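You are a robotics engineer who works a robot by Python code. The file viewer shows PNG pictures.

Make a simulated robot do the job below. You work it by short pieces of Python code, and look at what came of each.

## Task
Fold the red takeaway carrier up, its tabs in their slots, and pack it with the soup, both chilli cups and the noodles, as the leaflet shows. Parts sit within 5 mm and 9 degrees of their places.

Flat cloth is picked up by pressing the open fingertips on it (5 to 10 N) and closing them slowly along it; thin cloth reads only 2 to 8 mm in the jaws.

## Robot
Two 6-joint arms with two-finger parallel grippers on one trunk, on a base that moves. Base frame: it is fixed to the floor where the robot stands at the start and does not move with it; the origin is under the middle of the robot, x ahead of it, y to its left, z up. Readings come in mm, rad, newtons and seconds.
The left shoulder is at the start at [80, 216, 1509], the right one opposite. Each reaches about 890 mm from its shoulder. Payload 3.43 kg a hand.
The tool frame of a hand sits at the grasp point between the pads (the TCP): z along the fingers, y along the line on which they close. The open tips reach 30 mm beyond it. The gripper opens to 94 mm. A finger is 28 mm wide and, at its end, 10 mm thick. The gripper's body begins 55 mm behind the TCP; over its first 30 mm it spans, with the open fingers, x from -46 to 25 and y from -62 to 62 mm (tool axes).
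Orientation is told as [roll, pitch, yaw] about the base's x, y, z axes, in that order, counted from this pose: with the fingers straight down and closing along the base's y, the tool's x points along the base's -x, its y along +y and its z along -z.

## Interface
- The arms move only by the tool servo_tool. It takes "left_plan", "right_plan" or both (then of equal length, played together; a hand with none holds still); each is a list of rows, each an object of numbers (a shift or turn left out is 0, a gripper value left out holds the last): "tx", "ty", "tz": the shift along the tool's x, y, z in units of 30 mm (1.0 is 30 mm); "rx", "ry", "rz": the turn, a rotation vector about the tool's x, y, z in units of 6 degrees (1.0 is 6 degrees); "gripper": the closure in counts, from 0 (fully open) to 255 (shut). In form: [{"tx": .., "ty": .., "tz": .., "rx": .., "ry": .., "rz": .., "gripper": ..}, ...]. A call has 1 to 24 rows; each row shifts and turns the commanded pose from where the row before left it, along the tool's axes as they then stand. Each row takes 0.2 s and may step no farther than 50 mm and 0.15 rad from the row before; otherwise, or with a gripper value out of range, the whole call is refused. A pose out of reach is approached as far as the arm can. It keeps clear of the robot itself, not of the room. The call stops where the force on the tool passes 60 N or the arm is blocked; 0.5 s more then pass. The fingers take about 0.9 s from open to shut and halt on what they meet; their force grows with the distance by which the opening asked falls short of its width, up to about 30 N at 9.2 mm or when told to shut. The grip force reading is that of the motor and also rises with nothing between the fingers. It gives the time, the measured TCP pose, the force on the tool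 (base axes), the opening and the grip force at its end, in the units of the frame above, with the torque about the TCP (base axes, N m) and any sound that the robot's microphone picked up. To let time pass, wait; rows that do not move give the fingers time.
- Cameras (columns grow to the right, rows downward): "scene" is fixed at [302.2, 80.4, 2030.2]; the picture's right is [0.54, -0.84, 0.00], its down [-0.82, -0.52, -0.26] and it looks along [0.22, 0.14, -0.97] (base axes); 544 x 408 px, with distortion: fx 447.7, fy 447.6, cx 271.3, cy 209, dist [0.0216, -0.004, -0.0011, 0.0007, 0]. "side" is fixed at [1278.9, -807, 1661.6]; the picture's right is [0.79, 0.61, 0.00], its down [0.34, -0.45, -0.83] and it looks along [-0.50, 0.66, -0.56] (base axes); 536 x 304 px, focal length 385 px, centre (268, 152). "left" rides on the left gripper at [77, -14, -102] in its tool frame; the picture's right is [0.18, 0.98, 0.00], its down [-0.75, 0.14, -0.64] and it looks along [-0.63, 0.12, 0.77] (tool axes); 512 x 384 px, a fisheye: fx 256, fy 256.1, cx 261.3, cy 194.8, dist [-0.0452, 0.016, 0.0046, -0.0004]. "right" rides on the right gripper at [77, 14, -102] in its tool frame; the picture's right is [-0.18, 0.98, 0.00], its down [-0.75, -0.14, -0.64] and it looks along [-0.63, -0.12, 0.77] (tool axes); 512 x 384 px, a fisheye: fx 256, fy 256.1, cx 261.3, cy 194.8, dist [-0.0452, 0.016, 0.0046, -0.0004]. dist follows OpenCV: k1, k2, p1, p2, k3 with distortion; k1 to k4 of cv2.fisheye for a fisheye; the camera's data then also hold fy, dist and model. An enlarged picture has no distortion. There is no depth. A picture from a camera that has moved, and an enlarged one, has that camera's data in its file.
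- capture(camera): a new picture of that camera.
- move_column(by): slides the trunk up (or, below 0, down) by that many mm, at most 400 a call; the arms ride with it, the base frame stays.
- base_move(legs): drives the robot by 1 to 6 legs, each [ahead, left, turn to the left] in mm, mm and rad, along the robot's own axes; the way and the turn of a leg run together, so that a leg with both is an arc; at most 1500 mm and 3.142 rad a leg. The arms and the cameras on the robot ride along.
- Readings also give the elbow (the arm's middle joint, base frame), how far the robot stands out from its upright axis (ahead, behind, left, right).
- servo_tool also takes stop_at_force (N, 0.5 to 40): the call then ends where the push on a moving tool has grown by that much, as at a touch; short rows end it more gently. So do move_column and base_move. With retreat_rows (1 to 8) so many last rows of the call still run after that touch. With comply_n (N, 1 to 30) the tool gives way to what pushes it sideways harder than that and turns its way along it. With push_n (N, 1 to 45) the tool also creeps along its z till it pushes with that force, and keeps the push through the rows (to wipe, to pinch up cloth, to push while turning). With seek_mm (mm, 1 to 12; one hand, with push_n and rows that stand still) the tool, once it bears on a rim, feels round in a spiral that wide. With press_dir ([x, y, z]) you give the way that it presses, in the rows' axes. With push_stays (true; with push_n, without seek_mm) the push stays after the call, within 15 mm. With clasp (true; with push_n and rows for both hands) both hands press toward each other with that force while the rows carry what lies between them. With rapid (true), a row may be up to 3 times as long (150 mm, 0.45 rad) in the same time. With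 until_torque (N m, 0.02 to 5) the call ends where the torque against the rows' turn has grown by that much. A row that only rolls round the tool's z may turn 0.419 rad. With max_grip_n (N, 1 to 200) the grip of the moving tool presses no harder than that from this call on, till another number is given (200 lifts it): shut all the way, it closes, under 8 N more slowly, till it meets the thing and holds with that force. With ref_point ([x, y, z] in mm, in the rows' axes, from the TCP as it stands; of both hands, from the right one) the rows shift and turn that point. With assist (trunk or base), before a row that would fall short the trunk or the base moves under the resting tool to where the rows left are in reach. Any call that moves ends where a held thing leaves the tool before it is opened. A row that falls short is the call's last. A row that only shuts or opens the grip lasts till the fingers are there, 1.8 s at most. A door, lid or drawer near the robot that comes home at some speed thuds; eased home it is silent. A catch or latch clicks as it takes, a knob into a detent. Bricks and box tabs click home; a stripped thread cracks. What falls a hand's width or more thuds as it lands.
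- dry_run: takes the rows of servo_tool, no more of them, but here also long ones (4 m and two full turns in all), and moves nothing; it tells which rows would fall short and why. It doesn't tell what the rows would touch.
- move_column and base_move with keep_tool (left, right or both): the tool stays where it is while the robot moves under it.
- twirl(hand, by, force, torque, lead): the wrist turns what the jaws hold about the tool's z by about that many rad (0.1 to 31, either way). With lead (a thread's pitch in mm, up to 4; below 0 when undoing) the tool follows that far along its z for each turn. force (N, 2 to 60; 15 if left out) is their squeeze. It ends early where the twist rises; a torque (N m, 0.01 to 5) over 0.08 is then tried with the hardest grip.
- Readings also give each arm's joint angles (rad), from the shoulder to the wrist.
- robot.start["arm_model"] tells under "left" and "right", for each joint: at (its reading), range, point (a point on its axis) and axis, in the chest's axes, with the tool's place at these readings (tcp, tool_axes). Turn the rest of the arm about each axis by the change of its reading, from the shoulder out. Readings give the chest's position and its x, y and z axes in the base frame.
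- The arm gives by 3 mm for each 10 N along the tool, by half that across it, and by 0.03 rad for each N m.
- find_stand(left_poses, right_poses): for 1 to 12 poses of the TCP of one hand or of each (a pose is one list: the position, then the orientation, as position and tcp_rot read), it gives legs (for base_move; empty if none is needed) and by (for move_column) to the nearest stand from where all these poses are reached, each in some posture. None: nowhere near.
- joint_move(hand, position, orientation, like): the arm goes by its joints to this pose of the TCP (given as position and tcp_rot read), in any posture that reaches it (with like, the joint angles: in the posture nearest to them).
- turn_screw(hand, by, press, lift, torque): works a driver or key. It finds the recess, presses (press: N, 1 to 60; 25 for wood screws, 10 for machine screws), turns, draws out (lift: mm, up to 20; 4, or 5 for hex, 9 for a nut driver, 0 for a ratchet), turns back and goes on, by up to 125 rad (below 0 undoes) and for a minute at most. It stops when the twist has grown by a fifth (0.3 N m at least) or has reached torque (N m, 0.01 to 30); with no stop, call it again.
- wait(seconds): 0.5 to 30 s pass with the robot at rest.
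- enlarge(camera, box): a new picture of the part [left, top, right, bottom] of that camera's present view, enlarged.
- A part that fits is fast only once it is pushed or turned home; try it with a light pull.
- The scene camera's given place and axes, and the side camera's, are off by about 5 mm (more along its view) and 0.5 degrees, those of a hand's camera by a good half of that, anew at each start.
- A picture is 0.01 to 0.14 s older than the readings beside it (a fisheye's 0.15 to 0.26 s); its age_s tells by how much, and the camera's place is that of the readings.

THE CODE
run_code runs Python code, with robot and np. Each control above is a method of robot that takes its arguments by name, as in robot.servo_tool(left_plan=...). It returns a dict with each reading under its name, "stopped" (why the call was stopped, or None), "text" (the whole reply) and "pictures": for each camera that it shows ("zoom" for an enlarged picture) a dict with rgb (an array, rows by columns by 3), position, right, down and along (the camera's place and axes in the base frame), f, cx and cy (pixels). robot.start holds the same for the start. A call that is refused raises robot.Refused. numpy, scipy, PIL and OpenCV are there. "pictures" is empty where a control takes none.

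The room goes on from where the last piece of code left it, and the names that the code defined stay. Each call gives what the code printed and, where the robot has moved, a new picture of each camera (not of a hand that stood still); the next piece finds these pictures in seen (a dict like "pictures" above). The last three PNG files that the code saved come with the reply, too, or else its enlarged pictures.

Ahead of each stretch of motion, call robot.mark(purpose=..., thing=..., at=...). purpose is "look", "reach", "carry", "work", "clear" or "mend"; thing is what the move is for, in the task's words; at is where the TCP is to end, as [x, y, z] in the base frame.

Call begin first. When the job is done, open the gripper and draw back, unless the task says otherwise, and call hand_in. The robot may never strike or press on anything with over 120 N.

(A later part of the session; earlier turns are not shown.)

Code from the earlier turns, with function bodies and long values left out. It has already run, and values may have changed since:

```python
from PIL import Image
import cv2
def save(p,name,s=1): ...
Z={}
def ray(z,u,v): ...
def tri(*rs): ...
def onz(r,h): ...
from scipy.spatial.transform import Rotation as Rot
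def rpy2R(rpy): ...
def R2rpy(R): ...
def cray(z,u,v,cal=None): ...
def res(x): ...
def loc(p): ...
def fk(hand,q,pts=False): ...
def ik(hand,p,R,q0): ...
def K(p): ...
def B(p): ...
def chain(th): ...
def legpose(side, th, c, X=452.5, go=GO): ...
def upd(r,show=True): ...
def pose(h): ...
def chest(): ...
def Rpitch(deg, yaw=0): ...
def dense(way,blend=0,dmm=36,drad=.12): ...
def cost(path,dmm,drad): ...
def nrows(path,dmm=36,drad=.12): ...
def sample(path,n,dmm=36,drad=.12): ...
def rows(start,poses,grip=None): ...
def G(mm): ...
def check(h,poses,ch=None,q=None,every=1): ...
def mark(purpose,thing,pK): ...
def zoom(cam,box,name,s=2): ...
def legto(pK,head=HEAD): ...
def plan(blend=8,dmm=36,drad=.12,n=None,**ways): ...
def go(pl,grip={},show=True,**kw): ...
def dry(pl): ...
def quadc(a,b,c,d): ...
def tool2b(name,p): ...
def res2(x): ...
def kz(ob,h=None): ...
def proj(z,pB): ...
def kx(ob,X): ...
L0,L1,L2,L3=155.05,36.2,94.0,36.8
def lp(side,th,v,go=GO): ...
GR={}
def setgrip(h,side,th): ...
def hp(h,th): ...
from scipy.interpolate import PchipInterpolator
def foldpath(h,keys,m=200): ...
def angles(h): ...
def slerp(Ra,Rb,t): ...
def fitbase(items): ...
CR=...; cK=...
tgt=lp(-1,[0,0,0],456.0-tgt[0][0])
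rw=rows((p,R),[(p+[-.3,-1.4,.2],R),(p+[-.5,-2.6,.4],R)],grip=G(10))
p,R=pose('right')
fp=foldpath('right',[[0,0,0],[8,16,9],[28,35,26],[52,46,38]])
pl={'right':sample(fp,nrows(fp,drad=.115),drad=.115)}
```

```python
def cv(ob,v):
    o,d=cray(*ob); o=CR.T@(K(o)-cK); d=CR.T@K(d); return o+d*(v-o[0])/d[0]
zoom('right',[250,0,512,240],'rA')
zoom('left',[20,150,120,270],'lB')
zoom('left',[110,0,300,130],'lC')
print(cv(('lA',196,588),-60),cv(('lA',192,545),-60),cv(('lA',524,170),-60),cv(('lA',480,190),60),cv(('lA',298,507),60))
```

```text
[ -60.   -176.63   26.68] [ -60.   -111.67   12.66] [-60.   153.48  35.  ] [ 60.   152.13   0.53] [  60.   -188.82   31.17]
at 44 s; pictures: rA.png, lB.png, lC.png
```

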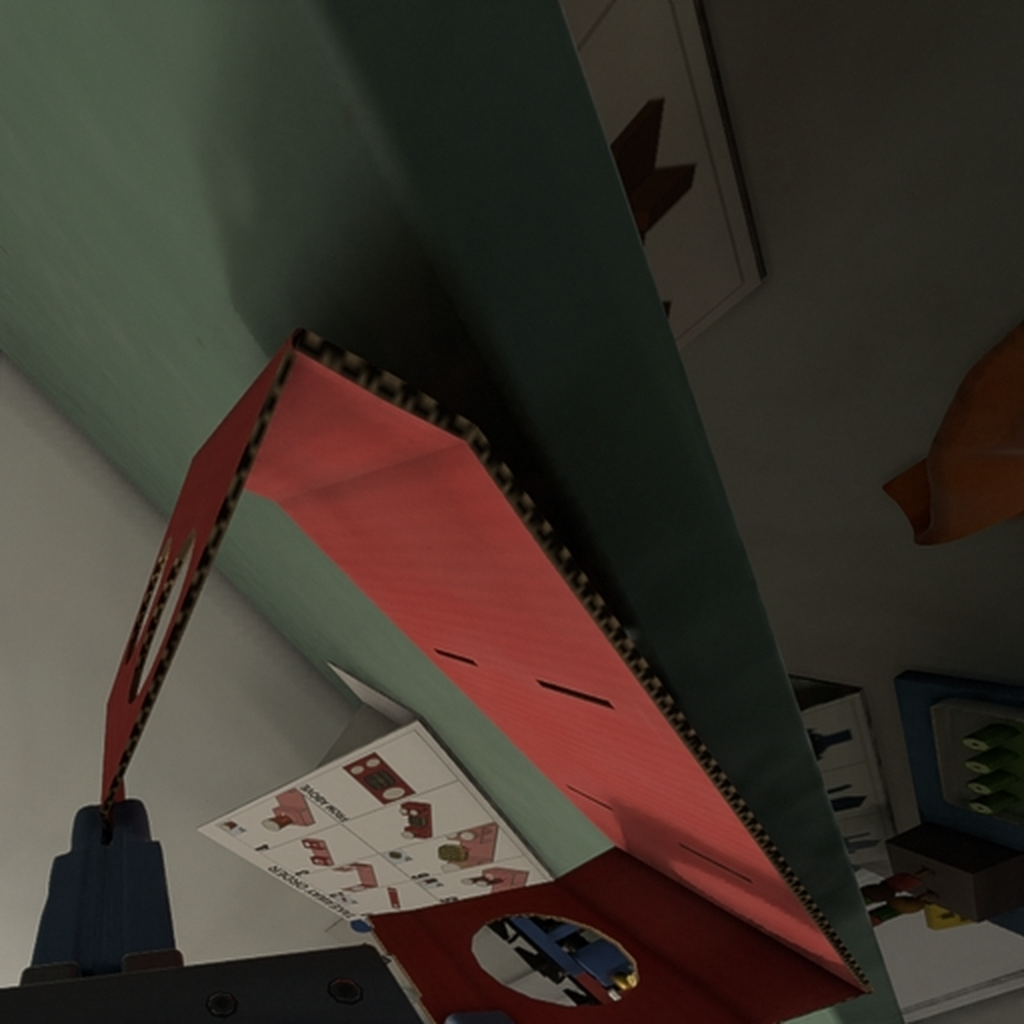

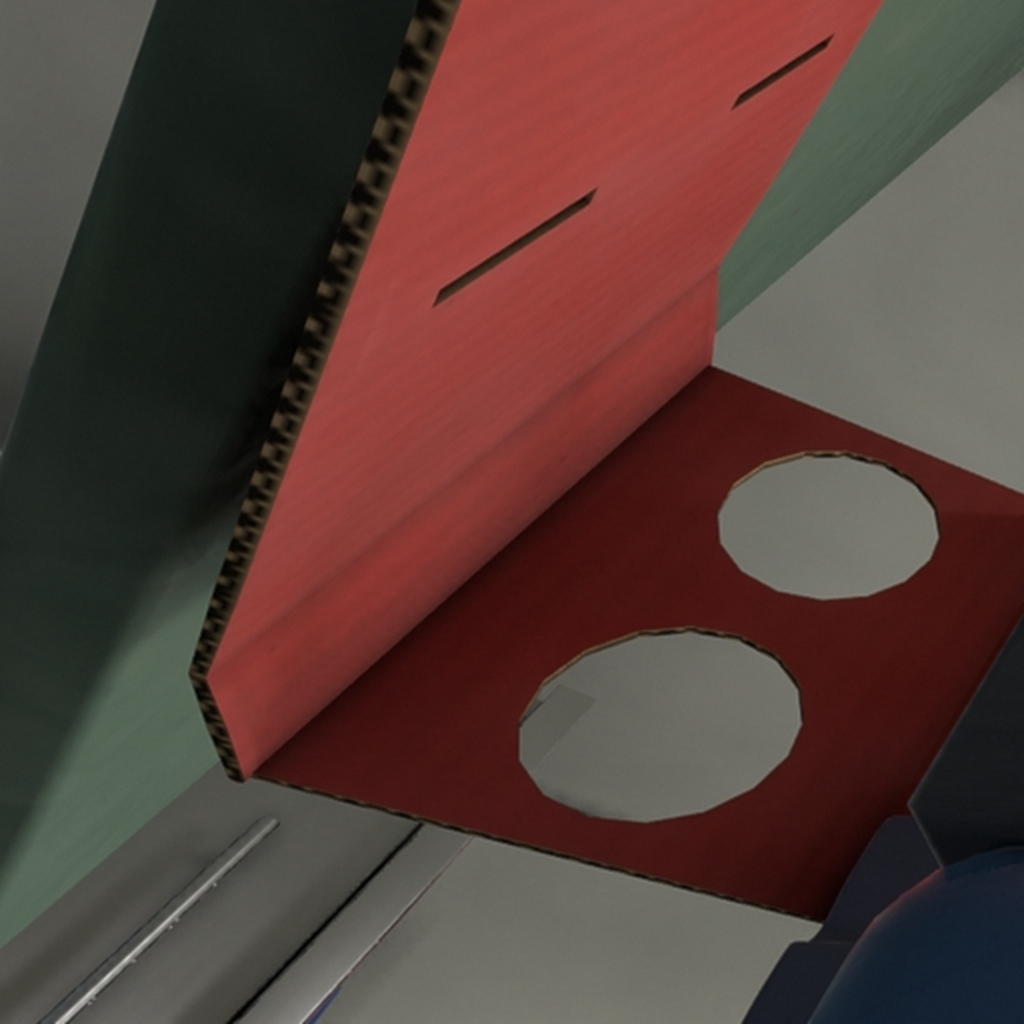

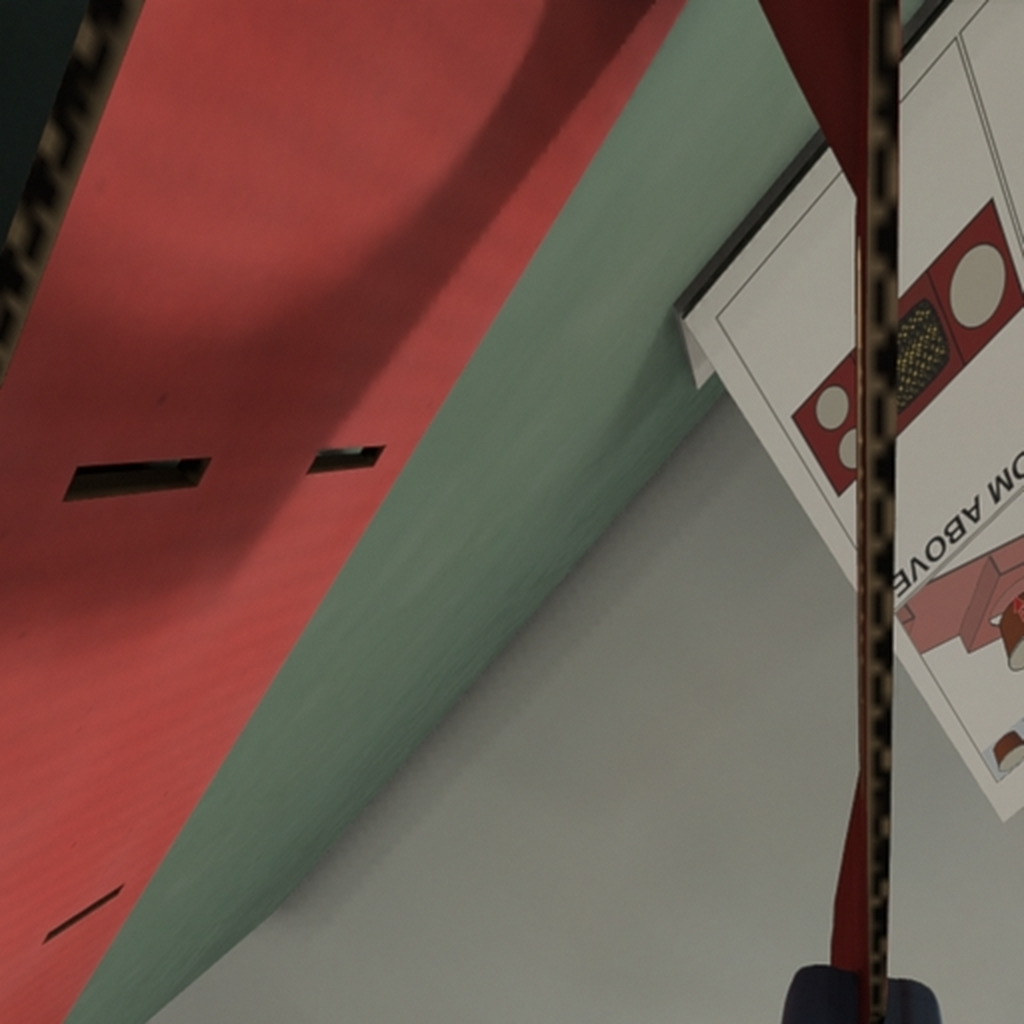

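```python
print(cv(('rA',300,338),-60),cv(('rA',474,435),-60),cv(('rA',868,990),-60),cv(('rA',190,460),59))
from scipy.optimize import minimize
def h3of(h):
    side,o,Rr=GR[h]; p,R=pose(h); Ra=R@Rr.T; h3=CR.T@(p-Ra@o-cK); e=-(CR.T@Ra)[:,0]; a=np.arctan2(e[2],side*e[1])
    return np.array([side*h3[1],h3[2],a+2*np.pi if a<-.5 else a])
def nom(th): p,a=chain(th); return np.r_[p[2],a[2]]
def geom(x):
    out=[]
    for side,th in((1,x[3:6]),(-1,x[6:9])):
        b=side*x[2]; p=[np.array([side*x[0]*100,x[1]*100])+L0*np.array([np.cos(b),np.sin(b)])]; a=b+np.cumsum(th)
        for L,t in zip((L1,L2),a): p.append(p[-1]+L*np.array([np.cos(t),np.sin(t)]))
        out.append((p,a[2]))
    return out
def sim(steps,My,k,x,rest):
    log=[]
    for tl,tr in steps:
        xp=x.copy()
        def E(x):
            d=np.abs(x[3:]-rest); y=My/k; g=geom(x)
            return 100*(np.where(d<y,.5*k*d*d,My*(d-y/2)).sum()+.02*x[1]+.04e-3*(g[0][0][1][1]+g[1][0][1][1])+.004*((x-xp)**2).sum())
        cons=[dict(type='eq',fun=lambda x:np.concatenate([np.r_[(p[2]-t[:2])/100,a-t[2]] for (p,a),t in zip(geom(x),(tl,tr))])),dict(type='ineq',fun=lambda x:np.array([p[i][1]/100 for p,a in geom(x) for i in(0,1)]))]
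        x=minimize(E,x,constraints=cons,method='SLSQP',options=dict(maxiter=100)).x
        rest=np.clip(rest,x[3:]-My/k,x[3:]+My/k); log.append(np.r_[x[:2]*100,np.degrees(x[2:])])
    return np.array(log)
hl,hr=h3of('left'),h3of('right')
x0=np.r_[0,.075,np.radians([-2.8,98,35,10,18,83,31])]
for keys in ([[52,46,38],[45,70,22],[62,80,6],[88,68,20]],[[52,46,38],[70,50,20],[90,55,10]]):
  keys=np.array(keys,float); t=np.r_[0,np.cumsum(np.linalg.norm(np.diff(keys,axis=0),axis=1))]
  steps=[(hl,nom(th)) for th in PchipInterpolator(t,keys)(np.linspace(0,t[-1],13))]
  for f,fk_ in((1.1,1),(1.4,1),(2,1.5)):
    My=.07*np.array([f,1,1,f,1,1]); k=np.array([1,1/fk_,1/fk_]*2)*.07/np.radians(18)
    rest=x0[3:]-np.minimum(np.array([.05,.05,.05,.07,.07,.07])/k,x0[3:])
    print(f); print(sim(steps,My,k,x0,rest)[::3])
```

```text
[ -60.   -187.95   30.28] [ -60.   -153.27   18.88] [-60.   150.68   1.1 ] [  59.   -190.08   30.62]
1.1
[[ -1.93   8.96  -3.31  96.96  33.43  12.7   18.39  84.42  29.88]
 [  5.05   8.95  -1.79  99.18  33.46   8.93  19.38  91.13  24.51]
 [ 16.06   7.85   1.43 102.17  33.32   2.85  33.14  91.82  17.01]
 [ 17.79   6.48   2.4  102.3   33.11   1.97  48.47  96.71  12.89]
 [ 17.3    7.03   2.07 102.3   33.19   2.21  63.54  92.55  21.99]]
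1.4
[[ -1.93   8.96  -3.31  96.96  33.43  12.7   18.39  84.42  29.88]
 [  5.05   8.95  -1.79  99.18  33.46   8.93  19.38  91.13  24.51]
 [ 18.02  12.09   0.52 103.93  33.83   1.51  21.6  103.22  16.23]
 [ 28.04  16.52   2.21 108.22  33.98  -4.64  23.89 119.42  14.57]
 [ 29.87  21.99   0.98 110.45  34.41  -6.07  30.34 127.24  19.4 ]]
2
[[ -1.74   8.94  -3.31  97.28  33.1   12.71  18.37  84.33  29.99]
 [  0.35   8.03  -2.67  98.63  31.81  12.    19.34  93.23  21.58]
 [ 13.4   11.59  -0.7  102.92  33.15   4.41  21.11 105.84  12.89]
 [ 24.81  17.01   0.94 107.32  34.27  -2.75  23.1  122.18  11.33]
 [ 29.59  25.16  -0.15 110.83  35.37  -6.27  24.87 134.08  16.9 ]]
1.1
[[ -1.93   8.96  -3.31  96.96  33.43  12.7   18.39  84.42  29.88]
 [  6.27  12.83  -2.9  100.5   34.03   8.15  19.75  90.73  22.79]
 [ 12.79  13.19  -1.35 102.59  34.1    4.44  31.42  89.09  17.55]
 [ 18.32  12.12   0.61 103.98  33.88   1.31  45.23  86.76  14.32]
 [ 23.4    9.37   3.1  104.71  33.4   -1.43  59.77  84.54  13.79]]
1.4
[[ -1.93   8.96  -3.31  96.96  33.43  12.7   18.39  84.42  29.88]
 [  6.27  12.84  -2.9  100.5   34.04   8.14  19.74  90.74  22.8 ]
 [ 14.5   16.79  -2.17 104.07  34.53   3.35  21.25  99.15  16.84]
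 [ 23.11  20.74  -0.95 107.87  34.74  -1.88  23.24 109.21  12.3 ]
 [ 32.37  22.38   1.73 111.71  33.82  -7.48  30.6  115.36  10.77]]
2
[[ -1.74   8.94  -3.31  97.28  33.1   12.71  18.37  84.33  29.99]
 [  1.32  11.92  -3.86  99.71  32.59  11.34  19.6   93.01  19.7 ]
 [  9.58  16.19  -3.39 102.89  33.82   6.45  20.79 101.77  13.46]
 [ 18.76  20.72  -2.36 106.52  34.83   0.79  22.41 112.18   8.76]
 [ 30.05  25.18   0.02 110.97  35.35  -6.57  24.96 123.13   6.93]]
at 44 s; pictures: none, as the robot has not moved
```

```python
thL=angles('left')
def reanchor(h,fp,fade=True):
    p,R=pose(h); dp=p-fp[0][0]; rv=Rot.from_matrix(R@fp[0][1].T).as_rotvec(); n=len(fp)
    return [(a+dp*(1-i/(n-1)),Rot.from_rotvec(rv*(1-i/(n-1))).as_matrix()@b) for i,(a,b) in enumerate(fp)]
keysL=[thL,[100,48,52],[103,64,84],[104,70,93]]
t=np.r_[0,np.cumsum(np.linalg.norm(np.diff(np.array(keysL),axis=0),axis=1))]
hr2=hr+[0,-18,0]
steps=[(nom(th),hr+(hr2-hr)*s) for th,s in zip(PchipInterpolator(t,np.array(keysL))(np.linspace(0,t[-1],13)),np.linspace(0,1,13))]
for f,fk_ in ((1.1,1),(2,1.5)):
    My=.07*np.array([f,1,1,f,1,1]); k=np.array([1,1/fk_,1/fk_]*2)*.07/np.radians(18)
    rest=x0[3:]-np.minimum(np.array([.05,.05,.05,.07,.07,.07])/k,x0[3:]); print(sim(steps,My,k,x0,rest)[::3])
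fp=reanchor('left',foldpath('left',keysL))
n=nrows(fp,drad=.115); p,R=pose('right')
pl={'left':sample(fp,n,drad=.115),'right':sample(dense([(p,R),(p+[0,0,-18],R)]),n)}
print(n); check('left',pl['left']); dry(pl); print(pl['left'][-1][0],pl['right'][-1][0])
```

```text
left angles [97.65 29.17 12.95] r 126.84 tab tip v,u,z [  1.    65.78 134.88] axis [57.3   0.1  -0.13]
[[ -1.96   8.84  -3.27  96.87  33.48  12.7   18.31  83.76  30.26]
 [  0.4    6.56  -2.42 101.63  38.36  33.31  18.33  83.28  31.56]
 [  1.13   4.39  -1.62 103.68  46.62  53.67  18.65  83.42  31.9 ]
 [  0.68   2.31  -0.85 103.97  57.21  73.9   19.08  84.12  31.54]
 [  0.07   0.34  -0.13 104.25  69.87  93.01  19.18  85.23  31.07]]
[[ -1.77   8.82  -3.26  97.19  33.14  12.71  18.3   83.65  30.38]
 [ -0.02   6.57  -2.43 100.85  39.21  33.25  18.46  83.4   31.31]
 [  1.05   4.37  -1.62 103.54  46.77  53.66  18.73  83.38  31.86]
 [  0.55   2.35  -0.87 103.75  57.46  73.88  18.99  84.29  31.45]
 [ -0.11   0.4   -0.15 103.96  70.2   92.98  19.06  85.45  30.94]]
22
left err 0.0001 margin 0.5 end [-0.42  0.07  1.83 -0.96 -0.54 -2.2 ] min [-0.43  0.07  1.83 -0.96 -0.73 -2.2 ] max [-0.35  0.14  2.06 -0.58 -0.54 -0.46] step 0.08884846409865532
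every row is in reach
[ 456.73 -325.69  848.58] [ 455.06 -530.54  938.5 ]
at 44 s; pictures: scene, side
```

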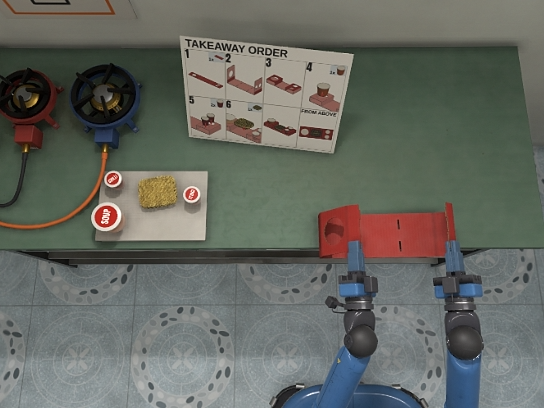

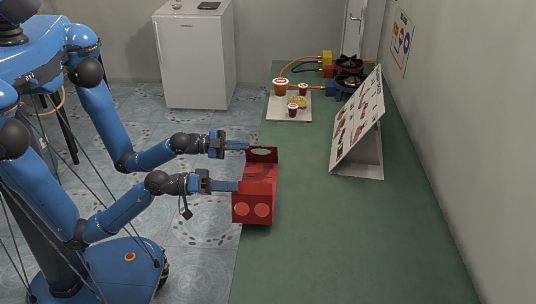

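```python
mark('work','carrier top and flap at the soup end',pl['left'][-1][0])
r=go(pl)
angles('right');angles('left')
zoom('side',[200,130,340,250],'d1')
zoom('right',[250,0,512,240],'rA')
zoom('left',[150,20,400,260],'lA')
```

```text
t 49.5 stopped: None
  left K [ 456.84 -325.29  850.4 ] F [ 0.41  0.45 -0.3 ] T [-0.08  0.08 -0.06] gap 1.9 29.8 q [-0.42  0.07  1.84 -0.95 -0.55 -2.21]
  right K [ 454.96 -529.04  940.1 ] F [ 1.44  0.02 -0.6 ] T [ 0.11 -0.11 -0.07] gap 1.9 29.8 q [-0.21  0.1   2.11 -0.31 -0.67 -0.55]
   ["left joints allow a turn about the tool's z of: [0.698, -5.236]", "right joints allow a turn about the tool's z of: [3.491, -2.443]"]
  miss left [0.1  0.4  1.82] [ 0.09 -0.06  0.13]
  miss right [-0.1  1.5  1.6] [-0.34 -0.25  0.05]
right angles [24.02 80.79 31.13] r 106.0 tab tip v,u,z [   0.19 -137.65  131.21] axis [57.3   0.03 -0.04]
left angles [103.5   69.39  94.2 ] r 111.99 tab tip v,u,z [ 0.13 51.46 10.09] axis [57.3   0.13  0.06]
at 50 s; pictures: scene, right, left, side, d1.png, rA.png, lA.png
```

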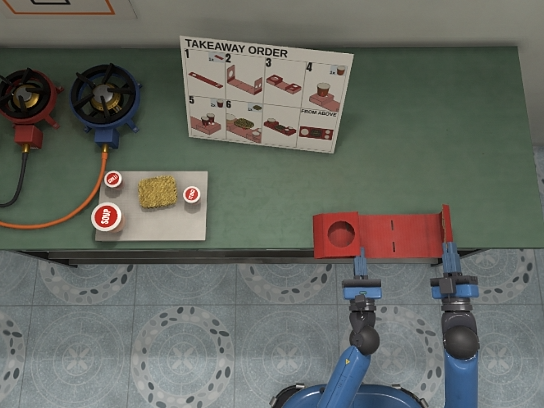

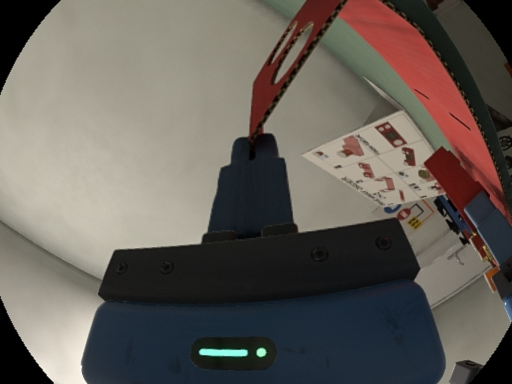

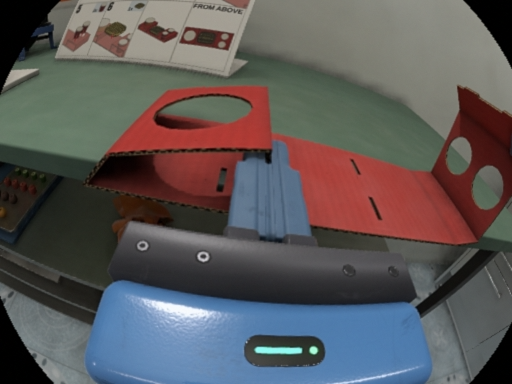

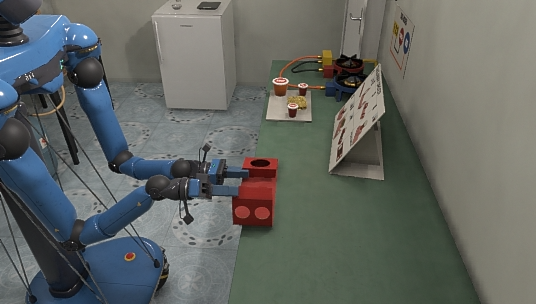

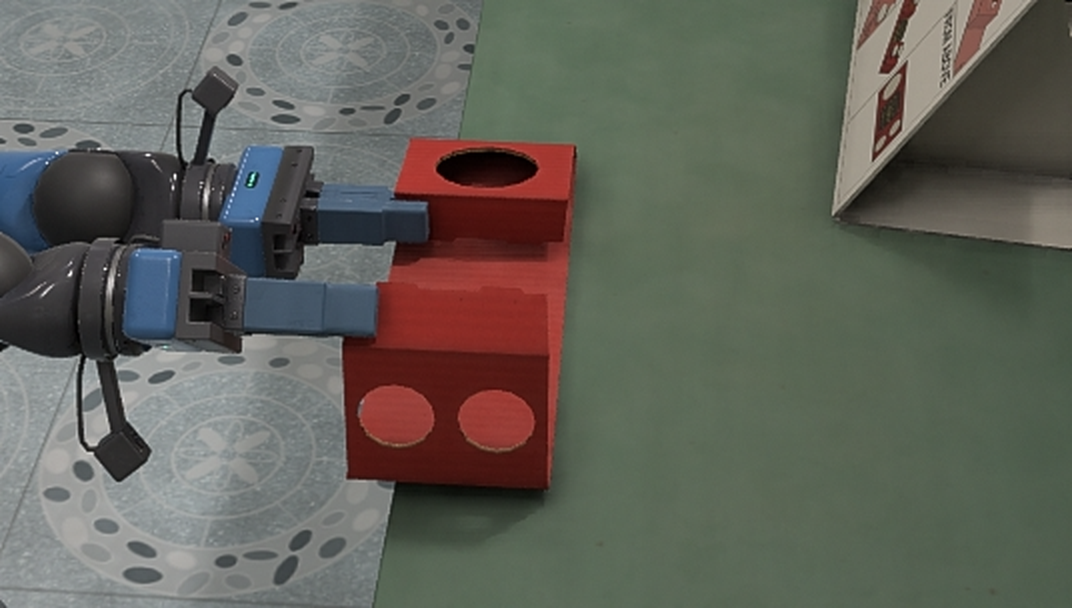

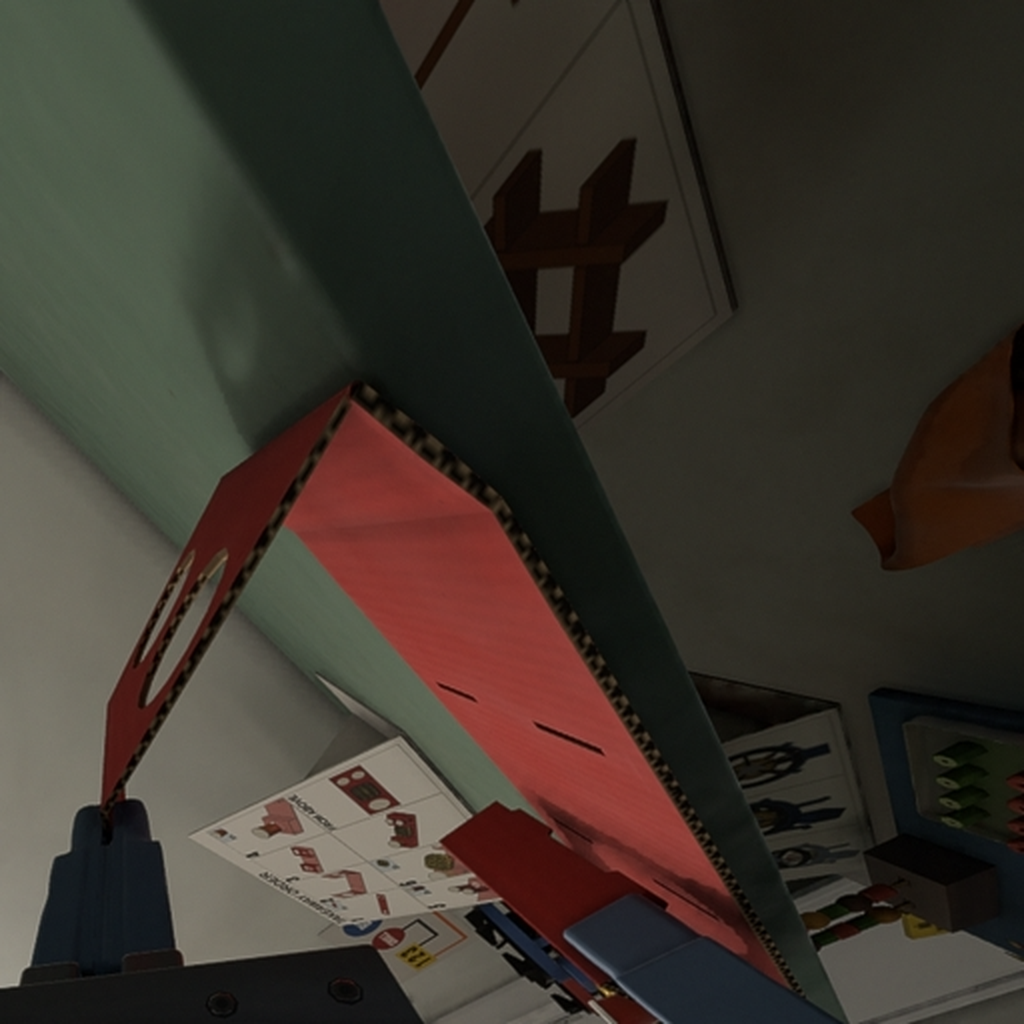

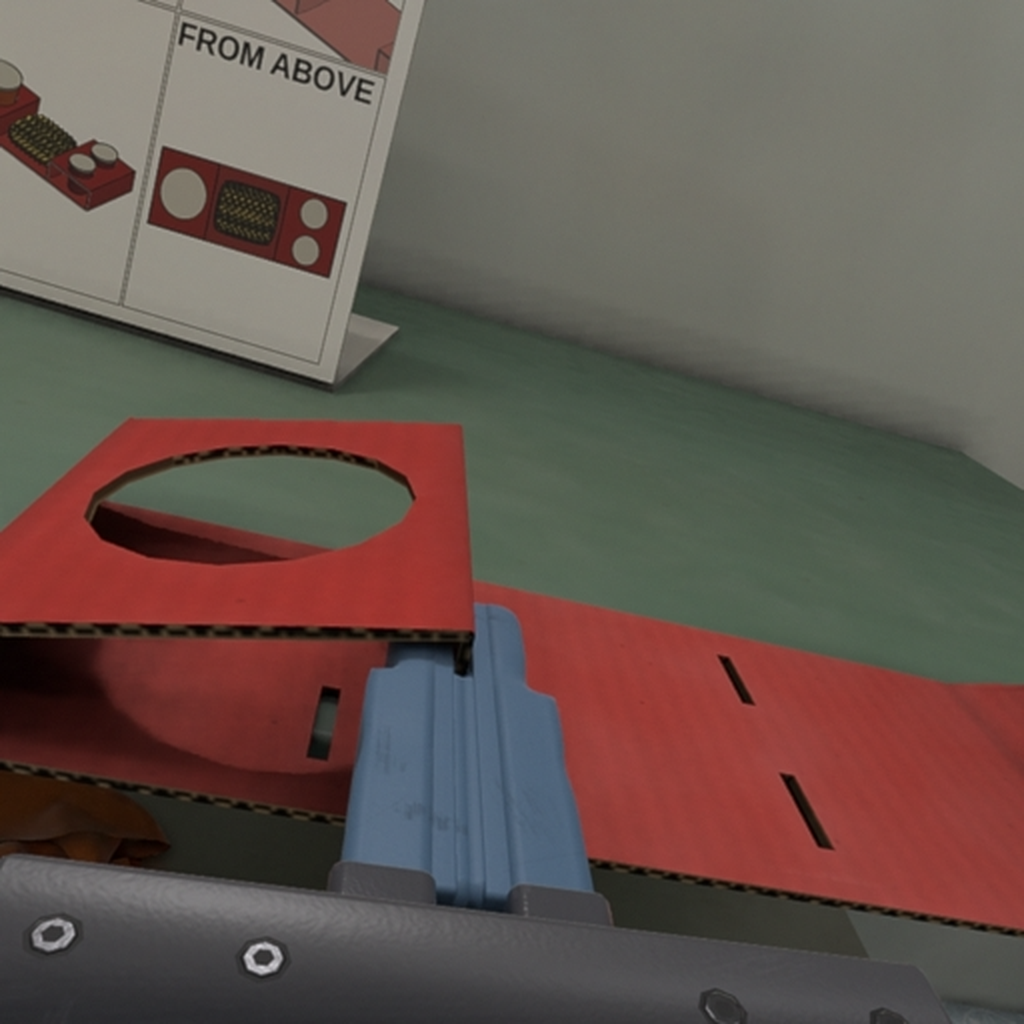

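```python
print(kz(('lA',324,723)),kz(('lA',806,810)),kz(('lA',736,680)))
p,R=pose('left'); Rv=hp('left',[90,90,90])[1]
print(np.degrees(Rot.from_matrix(Rv@R.T).as_rotvec()))
Rt=slerp(R,Rv,.3)
mark('work','carrier floor',p+[0,0,-9])
pl=plan(left=[(p+[0,0,-7],Rt)],dmm=3,blend=0)
rw=rows((p,R),pl['left'])+[{'tx':0.}]*3
r=upd(robot.servo_tool(left_plan=rw,push_n=8,press_dir=[float(x) for x in Rt.T@[0,0,-1]],push_stays=True))
zoom('scene',[305,196,415,278],'s2')
zoom('side',[215,145,305,200],'d1')
zoom('left',[60,60,330,260],'lA')
angles('left')
```

```text
[ 493.74 -301.58  822.59] [ 497.22 -427.19  822.59] [ 558.6  -426.68  822.59]
[ 2.91  0.09 -0.13]
t 51.3 stopped: None
  left K [ 458.56 -325.57  840.5 ] F [-0.2   0.25  8.4 ] T [ 0.01 -0.02 -0.01] gap 1.9 29.9 q [-0.42  0.07  1.8  -1.01 -0.52 -2.16]
  right K [ 454.43 -528.94  940.3 ] F [ 1.07  0.73 -1.8 ] T [ 0.11 -0.26  0.  ] gap 1.9 29.0 q [-0.21  0.1   2.1  -0.31 -0.66 -0.55]
   ["left joints allow a turn about the tool's z of: [0.873, -5.061]"]
left angles [103.76  74.86  89.45] r 109.2 tab tip v,u,z [ 1.98 51.23  0.64] axis [57.3  -0.09  0.47]
at 51 s; pictures: scene, left, side, s2.png, d1.png, lA.png
```

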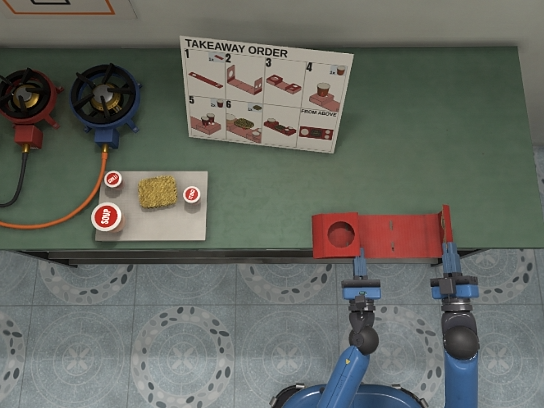

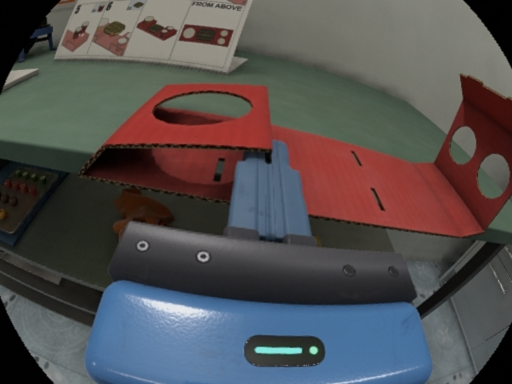

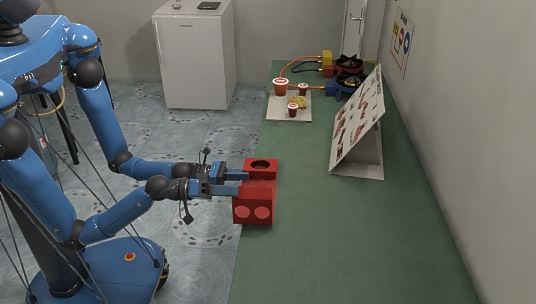

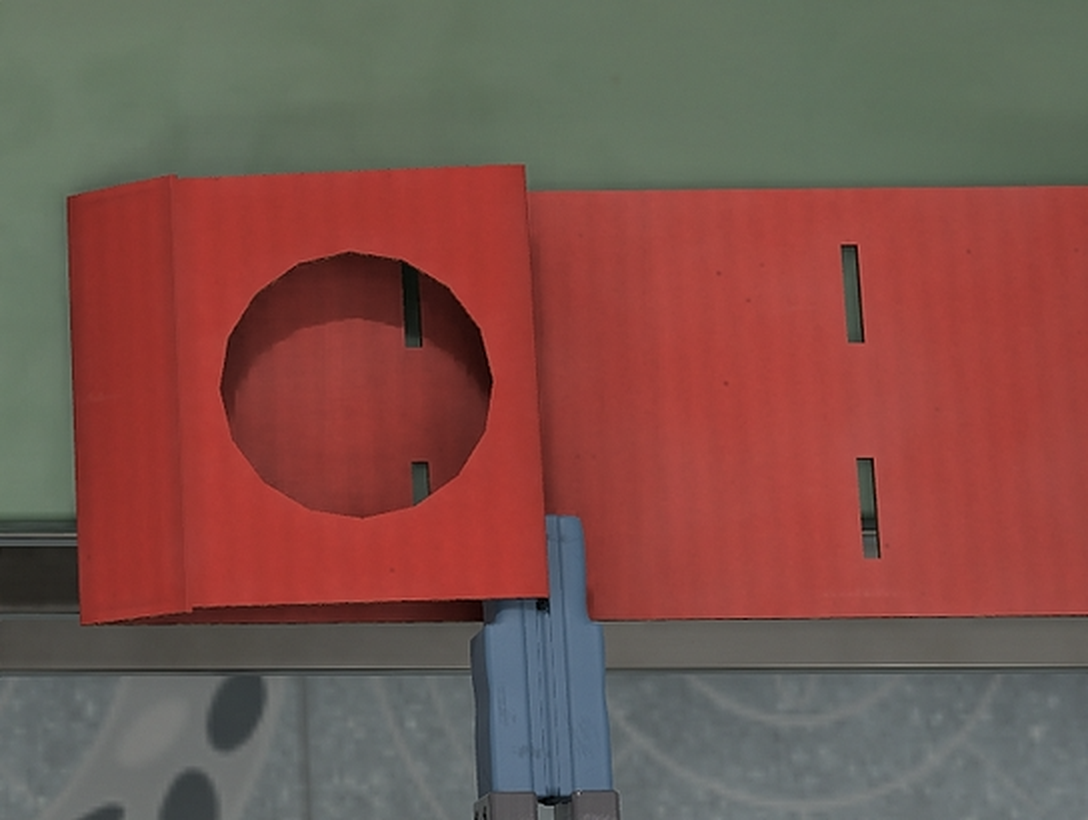

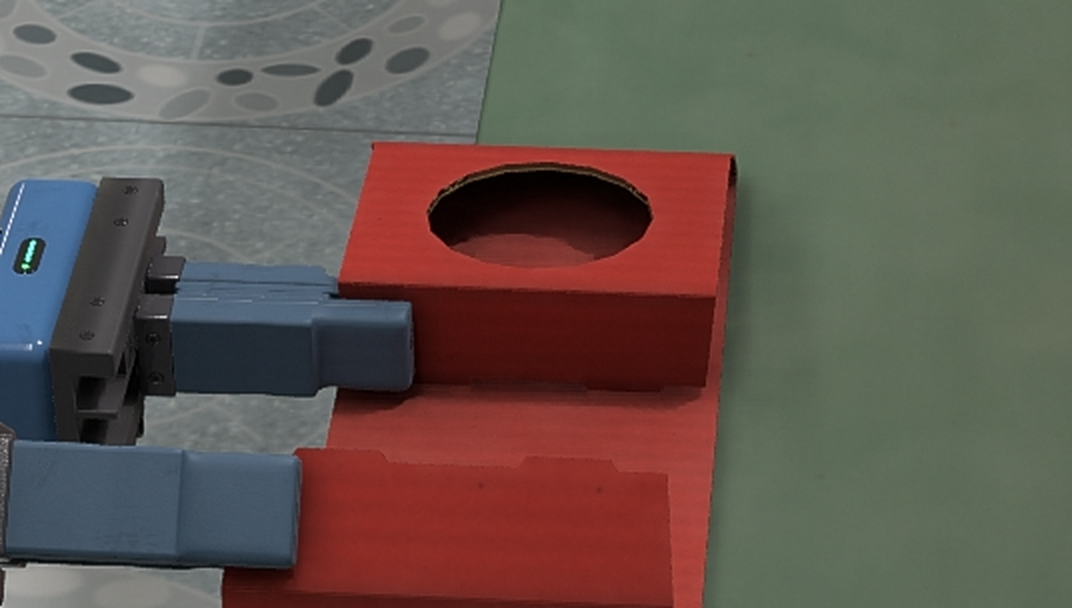

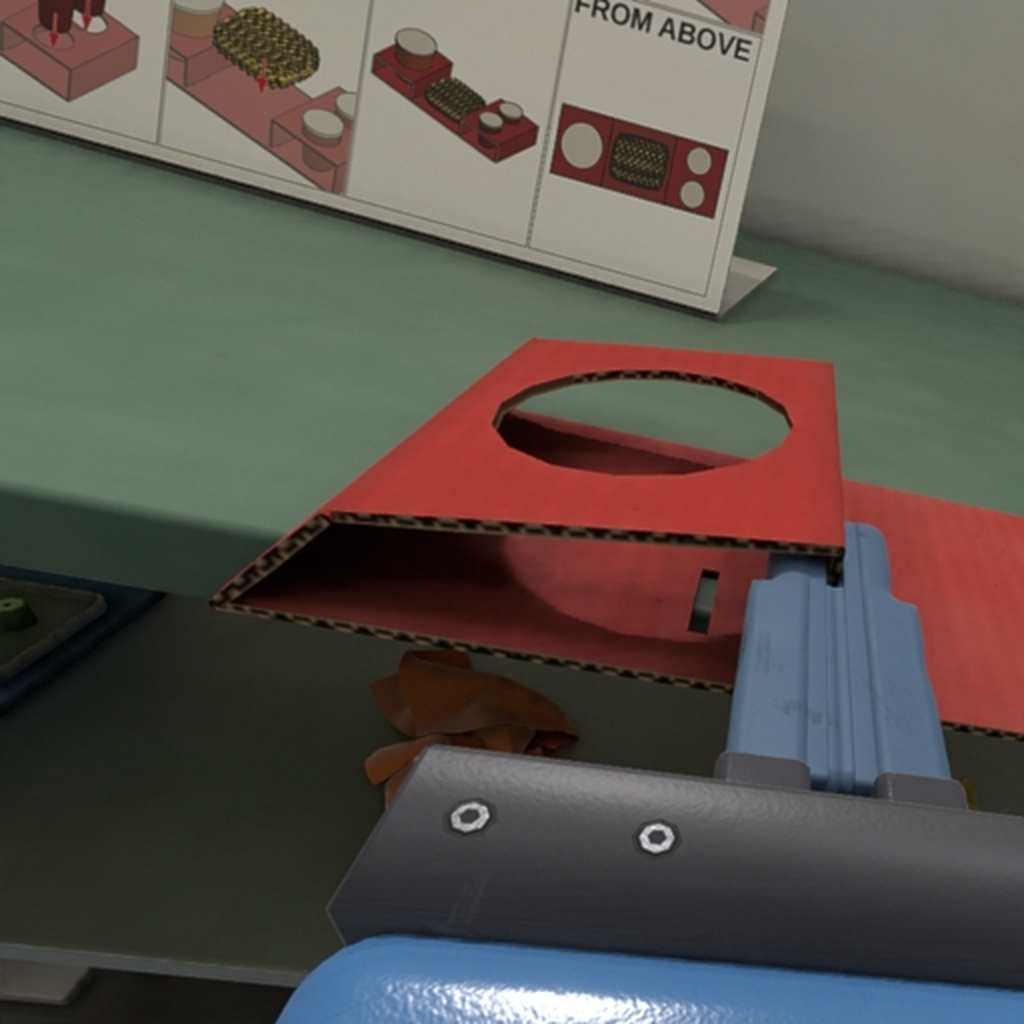

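```python
cK,CR=fitbase([((30,-61.1),('s2',852,293)),((-30,-61.1),('s2',868.5,508)),((16.1,61.1),('s2',414.5,348)),((-16.1,61.1),('s2',420,461))])
print(kz(('s2',560,192)),kz(('s2',1080,185)),kz(('s2',82,624)),kz(('s2',1080,616)),kz(('s2',67,197)))
thR=angles('right');thL=angles('left')
z=zoom('scene',[320,265,410,365],'s1',2)
def overlay(name,ptsK,col=(255,255,0)):
    z=Z[name]; s=z['s']; im=np.array(Image.open(name+'.png'))
    for u,v in proj(z,np.array([B(p) for p in ptsK])): cv2.circle(im,(int(round((u+.5)*s-.5)),int(round((v+.5)*s-.5))),2,col,-1)
    Image.fromarray(im).save(name+'.png')
p,R=pose('left')
overlay('s1',[p+R@[x,y,zz] for x in(20,) for y in(-50,-45,-40,0,40,45,50) for zz in(-60,-85)])
```

```text
centre [ 522.76 -360.48] yaw 0.49336338190946744 res [ 0.19 -0.08 -0.17 -0.07 -0.25  0.02  0.23  0.13]
[ 582.47 -341.76  822.59] [ 584.24 -487.15  822.59] [ 461.45 -205.26  822.59] [ 463.27 -477.57  822.59] [ 581.27 -203.93  822.59]
right angles [20.08 74.97 40.89] r 109.14 tab tip v,u,z [  -0.41 -154.33  131.65] axis [57.3   0.09  0.16]
left angles [136.65  35.66  95.76] r 125.2 tab tip v,u,z [ 2.05 34.33  0.64] axis [57.3  -0.12  0.47]
at 51 s; pictures: s1.png
```

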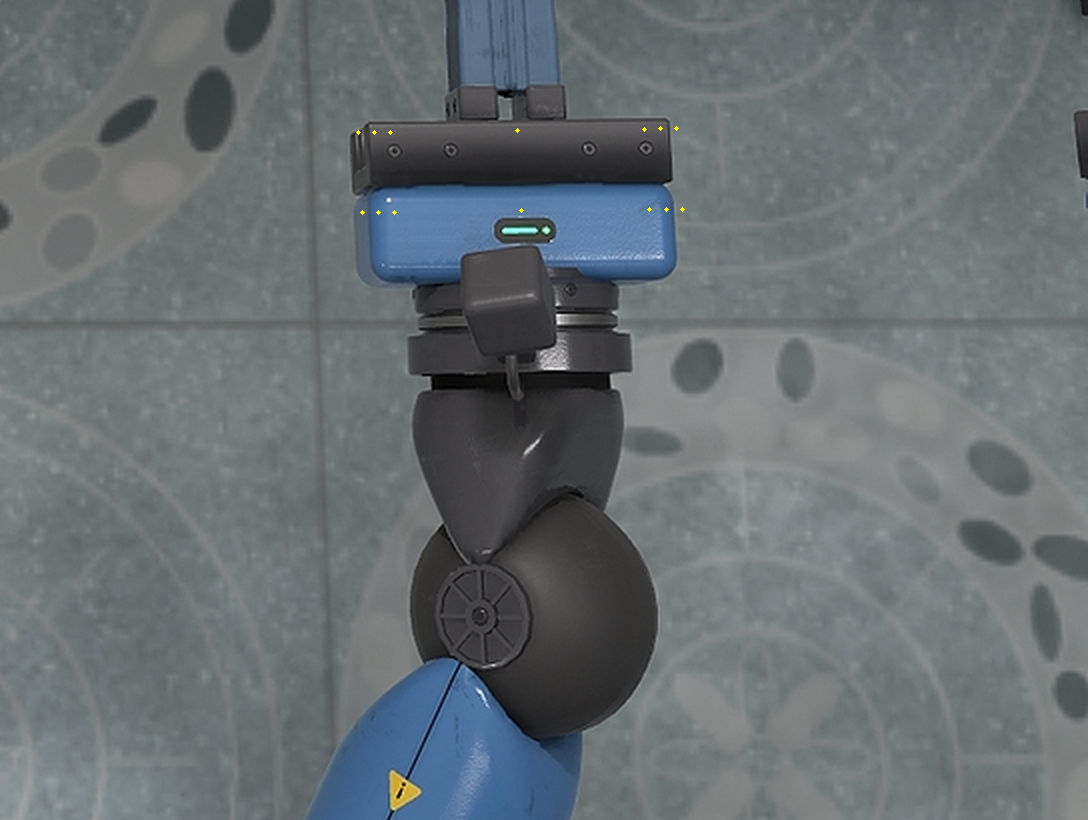

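```python
from scipy.spatial.distance import cdist
def outline(ps):
    p,R=ps; pts=[]
    for (xa,xb,ya,yb) in((-22,22,-48,48),(-46,0,-17,17),(60,95,-32,32)):
        for t in np.linspace(0,1,25): pts+= [(xa+(xb-xa)*t,ya),(xa+(xb-xa)*t,yb),(xa,ya+(yb-ya)*t),(xb,ya+(yb-ya)*t)]
    return (p+np.c_[np.array(pts),np.full(len(pts),-70)]@R.T)[:,1:]
fp1=reanchor('right',foldpath('right',[thR,[55,67,48],[88,54,58]]))
fp2=foldpath('right',[[88,54,58],[74,82,84],[66,102,94],[66,108,94]])
for fp in(fp1,fp2): print([round(cdist(outline(pose('left')),outline(x)).min()) for x in fp[::12]])
pl={'right':sample(fp1,nrows(fp1,drad=.09),drad=.09)}
print(len(pl['right'])); q=check('right',pl['right']); check('right',fp2,q=q,every=12); dry({'right':fp1[::25]+fp2[::14]+fp2[-1:]})
mark('work','carrier end wall at the chilli end',fp1[-1][0])
r=go(pl)
angles('right');angles('left')
zoom('scene',[305,186,445,291],'s2')
zoom('left',[250,40,512,300],'lA')
```

```text
[122, 115, 108, 102, 95, 88, 81, 74, 67, 62, 56, 51, 46, 39, 34, 29, 24]
[21, 20, 20, 20, 18, 16, 13, 13, 15, 18, 18, 12, 8, 9, 10, 11, 12]
15
right err 0.0001 margin 0.47 end [-0.48  0.15  1.93 -0.8  -0.69 -1.25] min [-0.48  0.11  1.93 -0.8  -0.7  -1.25] max [-0.22  0.15  2.1  -0.33 -0.67 -0.57] step 0.05373411541033568
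right err 0.0001 margin 0.64 end [-0.46  0.09  1.81 -0.98 -0.55 -2.16] min [-0.48  0.09  1.81 -0.98 -0.69 -2.16] max [-0.46  0.15  1.93 -0.8  -0.55 -1.25] step 0.06577296787082276
every row is in reach
t 54.7 stopped: None
  left K [ 458.76 -325.82  840.6 ] F [0.32 0.86 7.9 ] T [-0.01 -0.01  0.03] gap 1.9 31.1 q [-0.42  0.07  1.8  -1.01 -0.52 -2.17]
  right K [ 454.26 -427.12  909.2 ] F [ 0.38 -1.44 -1.9 ] T [ 0.12 -0.28 -0.34] gap 1.9 30.1 q [-0.48  0.15  1.94 -0.8  -0.69 -1.25]
   ["right joints allow a turn about the tool's z of: [4.189, -1.745]"]
  miss right [ 0.36 -1.26 -0.22] [ 0.12  0.03 -0.39]
right angles [85.02 57.11 57.75] r 117.65 tab tip v,u,z [  0.46 -49.38  81.25] axis [57.3  -0.39 -0.03]
left angles [137.56  34.47  96.08] r 125.53 tab tip v,u,z [ 2.22 34.03  0.67] axis [57.3  -0.18  0.41]
at 55 s; pictures: scene, right, side, s2.png, lA.png
```

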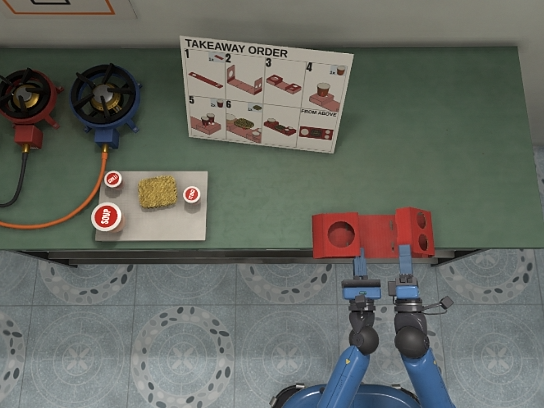

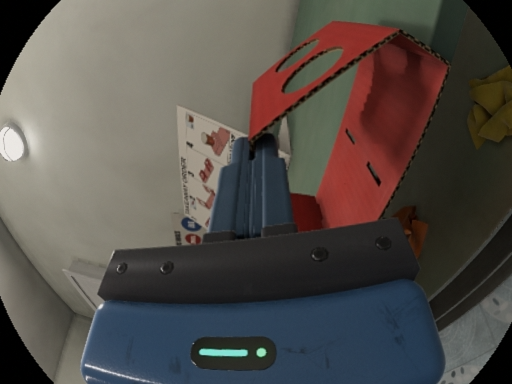

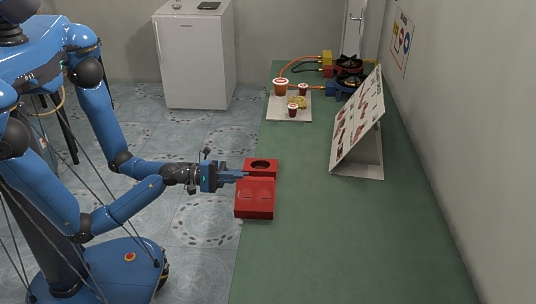

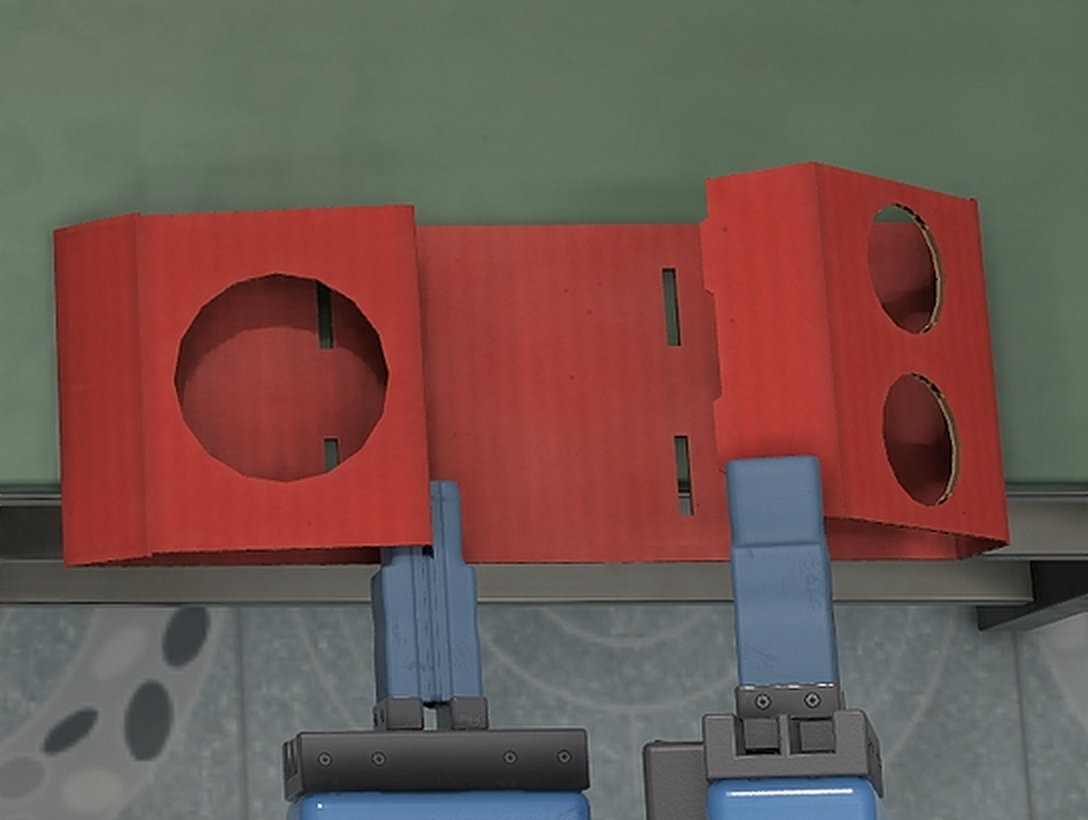

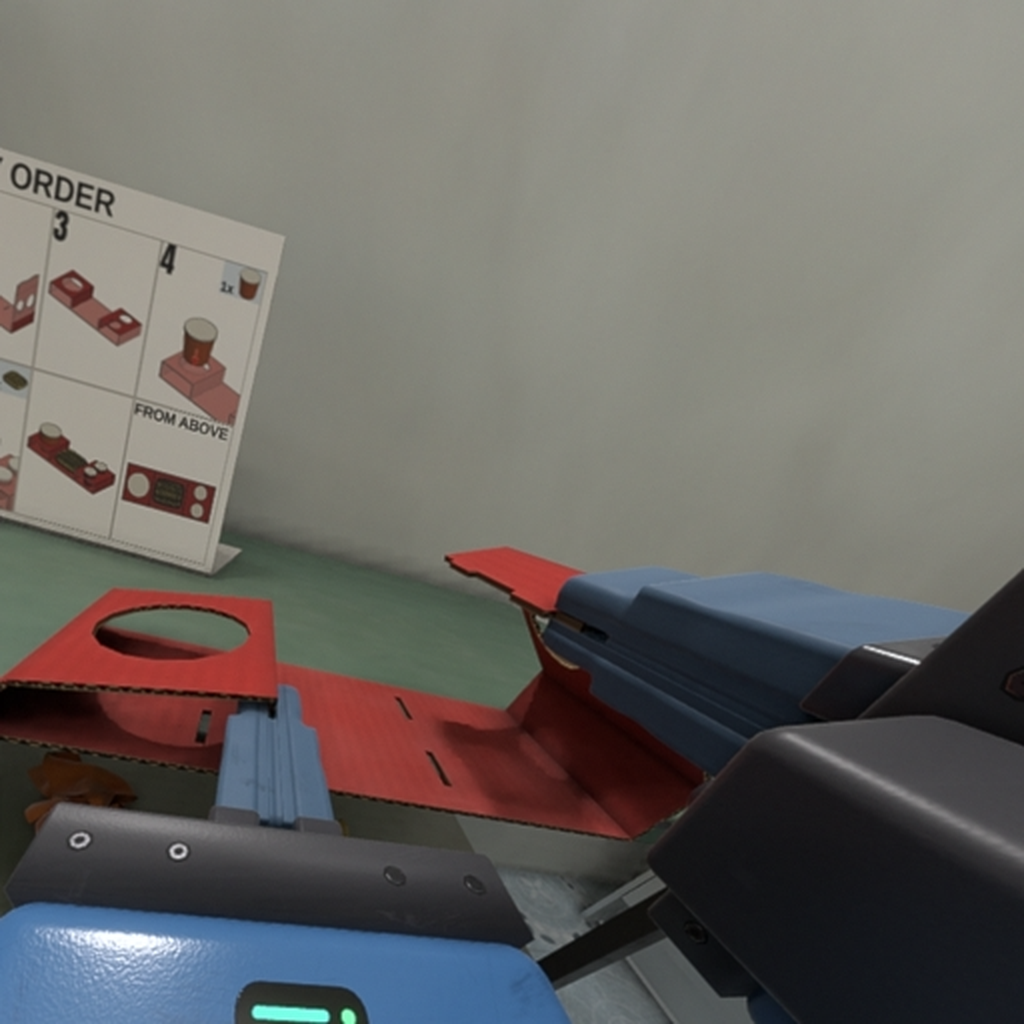

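```python
thR=angles('right')
fp2=reanchor('right',foldpath('right',[thR,[71,85,84],[63,105,94],[63,111,94]]))
print([round(cdist(outline(pose('left')),outline(x)).min()) for x in fp2[::12]])
pl={'right':sample(fp2,nrows(fp2,drad=.1),drad=.1)}
mark('work','carrier top and flap at the chilli end',fp2[-1][0]-[0,0,4])
r=go(pl); angles('right')
assert not r['stopped']
p,R=pose('right')
r=upd(robot.servo_tool(right_plan=[{'tx':0.}]*4,push_n=9,press_dir=[float(x) for x in R.T@[0,0,-1]],push_stays=True))
angles('right');angles('left')
zoom('scene',[305,186,445,291],'s2')
zoom('left',[170,110,310,230],'lA')
zoom('right',[190,70,450,250],'rA')
```

```text
right angles [85.02 57.11 57.75] r 117.65 tab tip v,u,z [  0.46 -49.38  81.25] axis [57.3  -0.39 -0.03]
[21, 21, 21, 20, 18, 16, 13, 14, 16, 19, 18, 12, 9, 11, 12, 13, 14]
t 57.9 stopped: None
  left K [ 458.4  -325.83  840.5 ] F [-0.89  0.1   6.7 ] T [-0.03 -0.25 -0.04] gap 1.9 30.4 q [-0.42  0.07  1.8  -1.01 -0.52 -2.17]
  right K [ 453.53 -437.61  843.8 ] F [ 2.52  0.39 -0.3 ] T [ 0.04 -0.09  0.05] gap 1.9 30.0 q [-0.46  0.08  1.8  -1.01 -0.53 -2.17]
   ["right joints allow a turn about the tool's z of: [4.014, -0.698]"]
  miss right [-0.48  0.47 -1.2 ] [-0.23 -0.31  0.11]
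right angles [ 64.03 110.66  93.55] r 88.01 tab tip v,u,z [ -0.37 -76.17   4.47] axis [57.3   0.11  0.31]
t 58.9 stopped: None
  left K [ 458.03 -325.83  840.1 ] F [ 1.82 -1.42  7.  ] T [-0.03  0.02 -0.11] gap 1.9 30.3 q [-0.42  0.07  1.8  -1.03 -0.51 -2.15]
  right K [ 453.07 -436.48  839.2 ] F [ 0.95 -0.74  7.6 ] T [ 0.04 -0.68 -0.06] gap 1.9 29.9 q [-0.46  0.08  1.78 -1.05 -0.52 -2.13]
   ["right joints allow a turn about the tool's z of: [4.014, -0.873]"]
right angles [ 65.54 111.87  90.55] r 87.24 tab tip v,u,z [ -0.68 -74.82   0.42] axis [57.29  0.22  0.76]
left angles [137.79  34.16  96.22] r 125.61 tab tip v,u,z [ 1.65 33.99  0.71] axis [57.29 -0.23  0.88]
at 59 s; pictures: scene, right, left, side, s2.png, lA.png, rA.png
```

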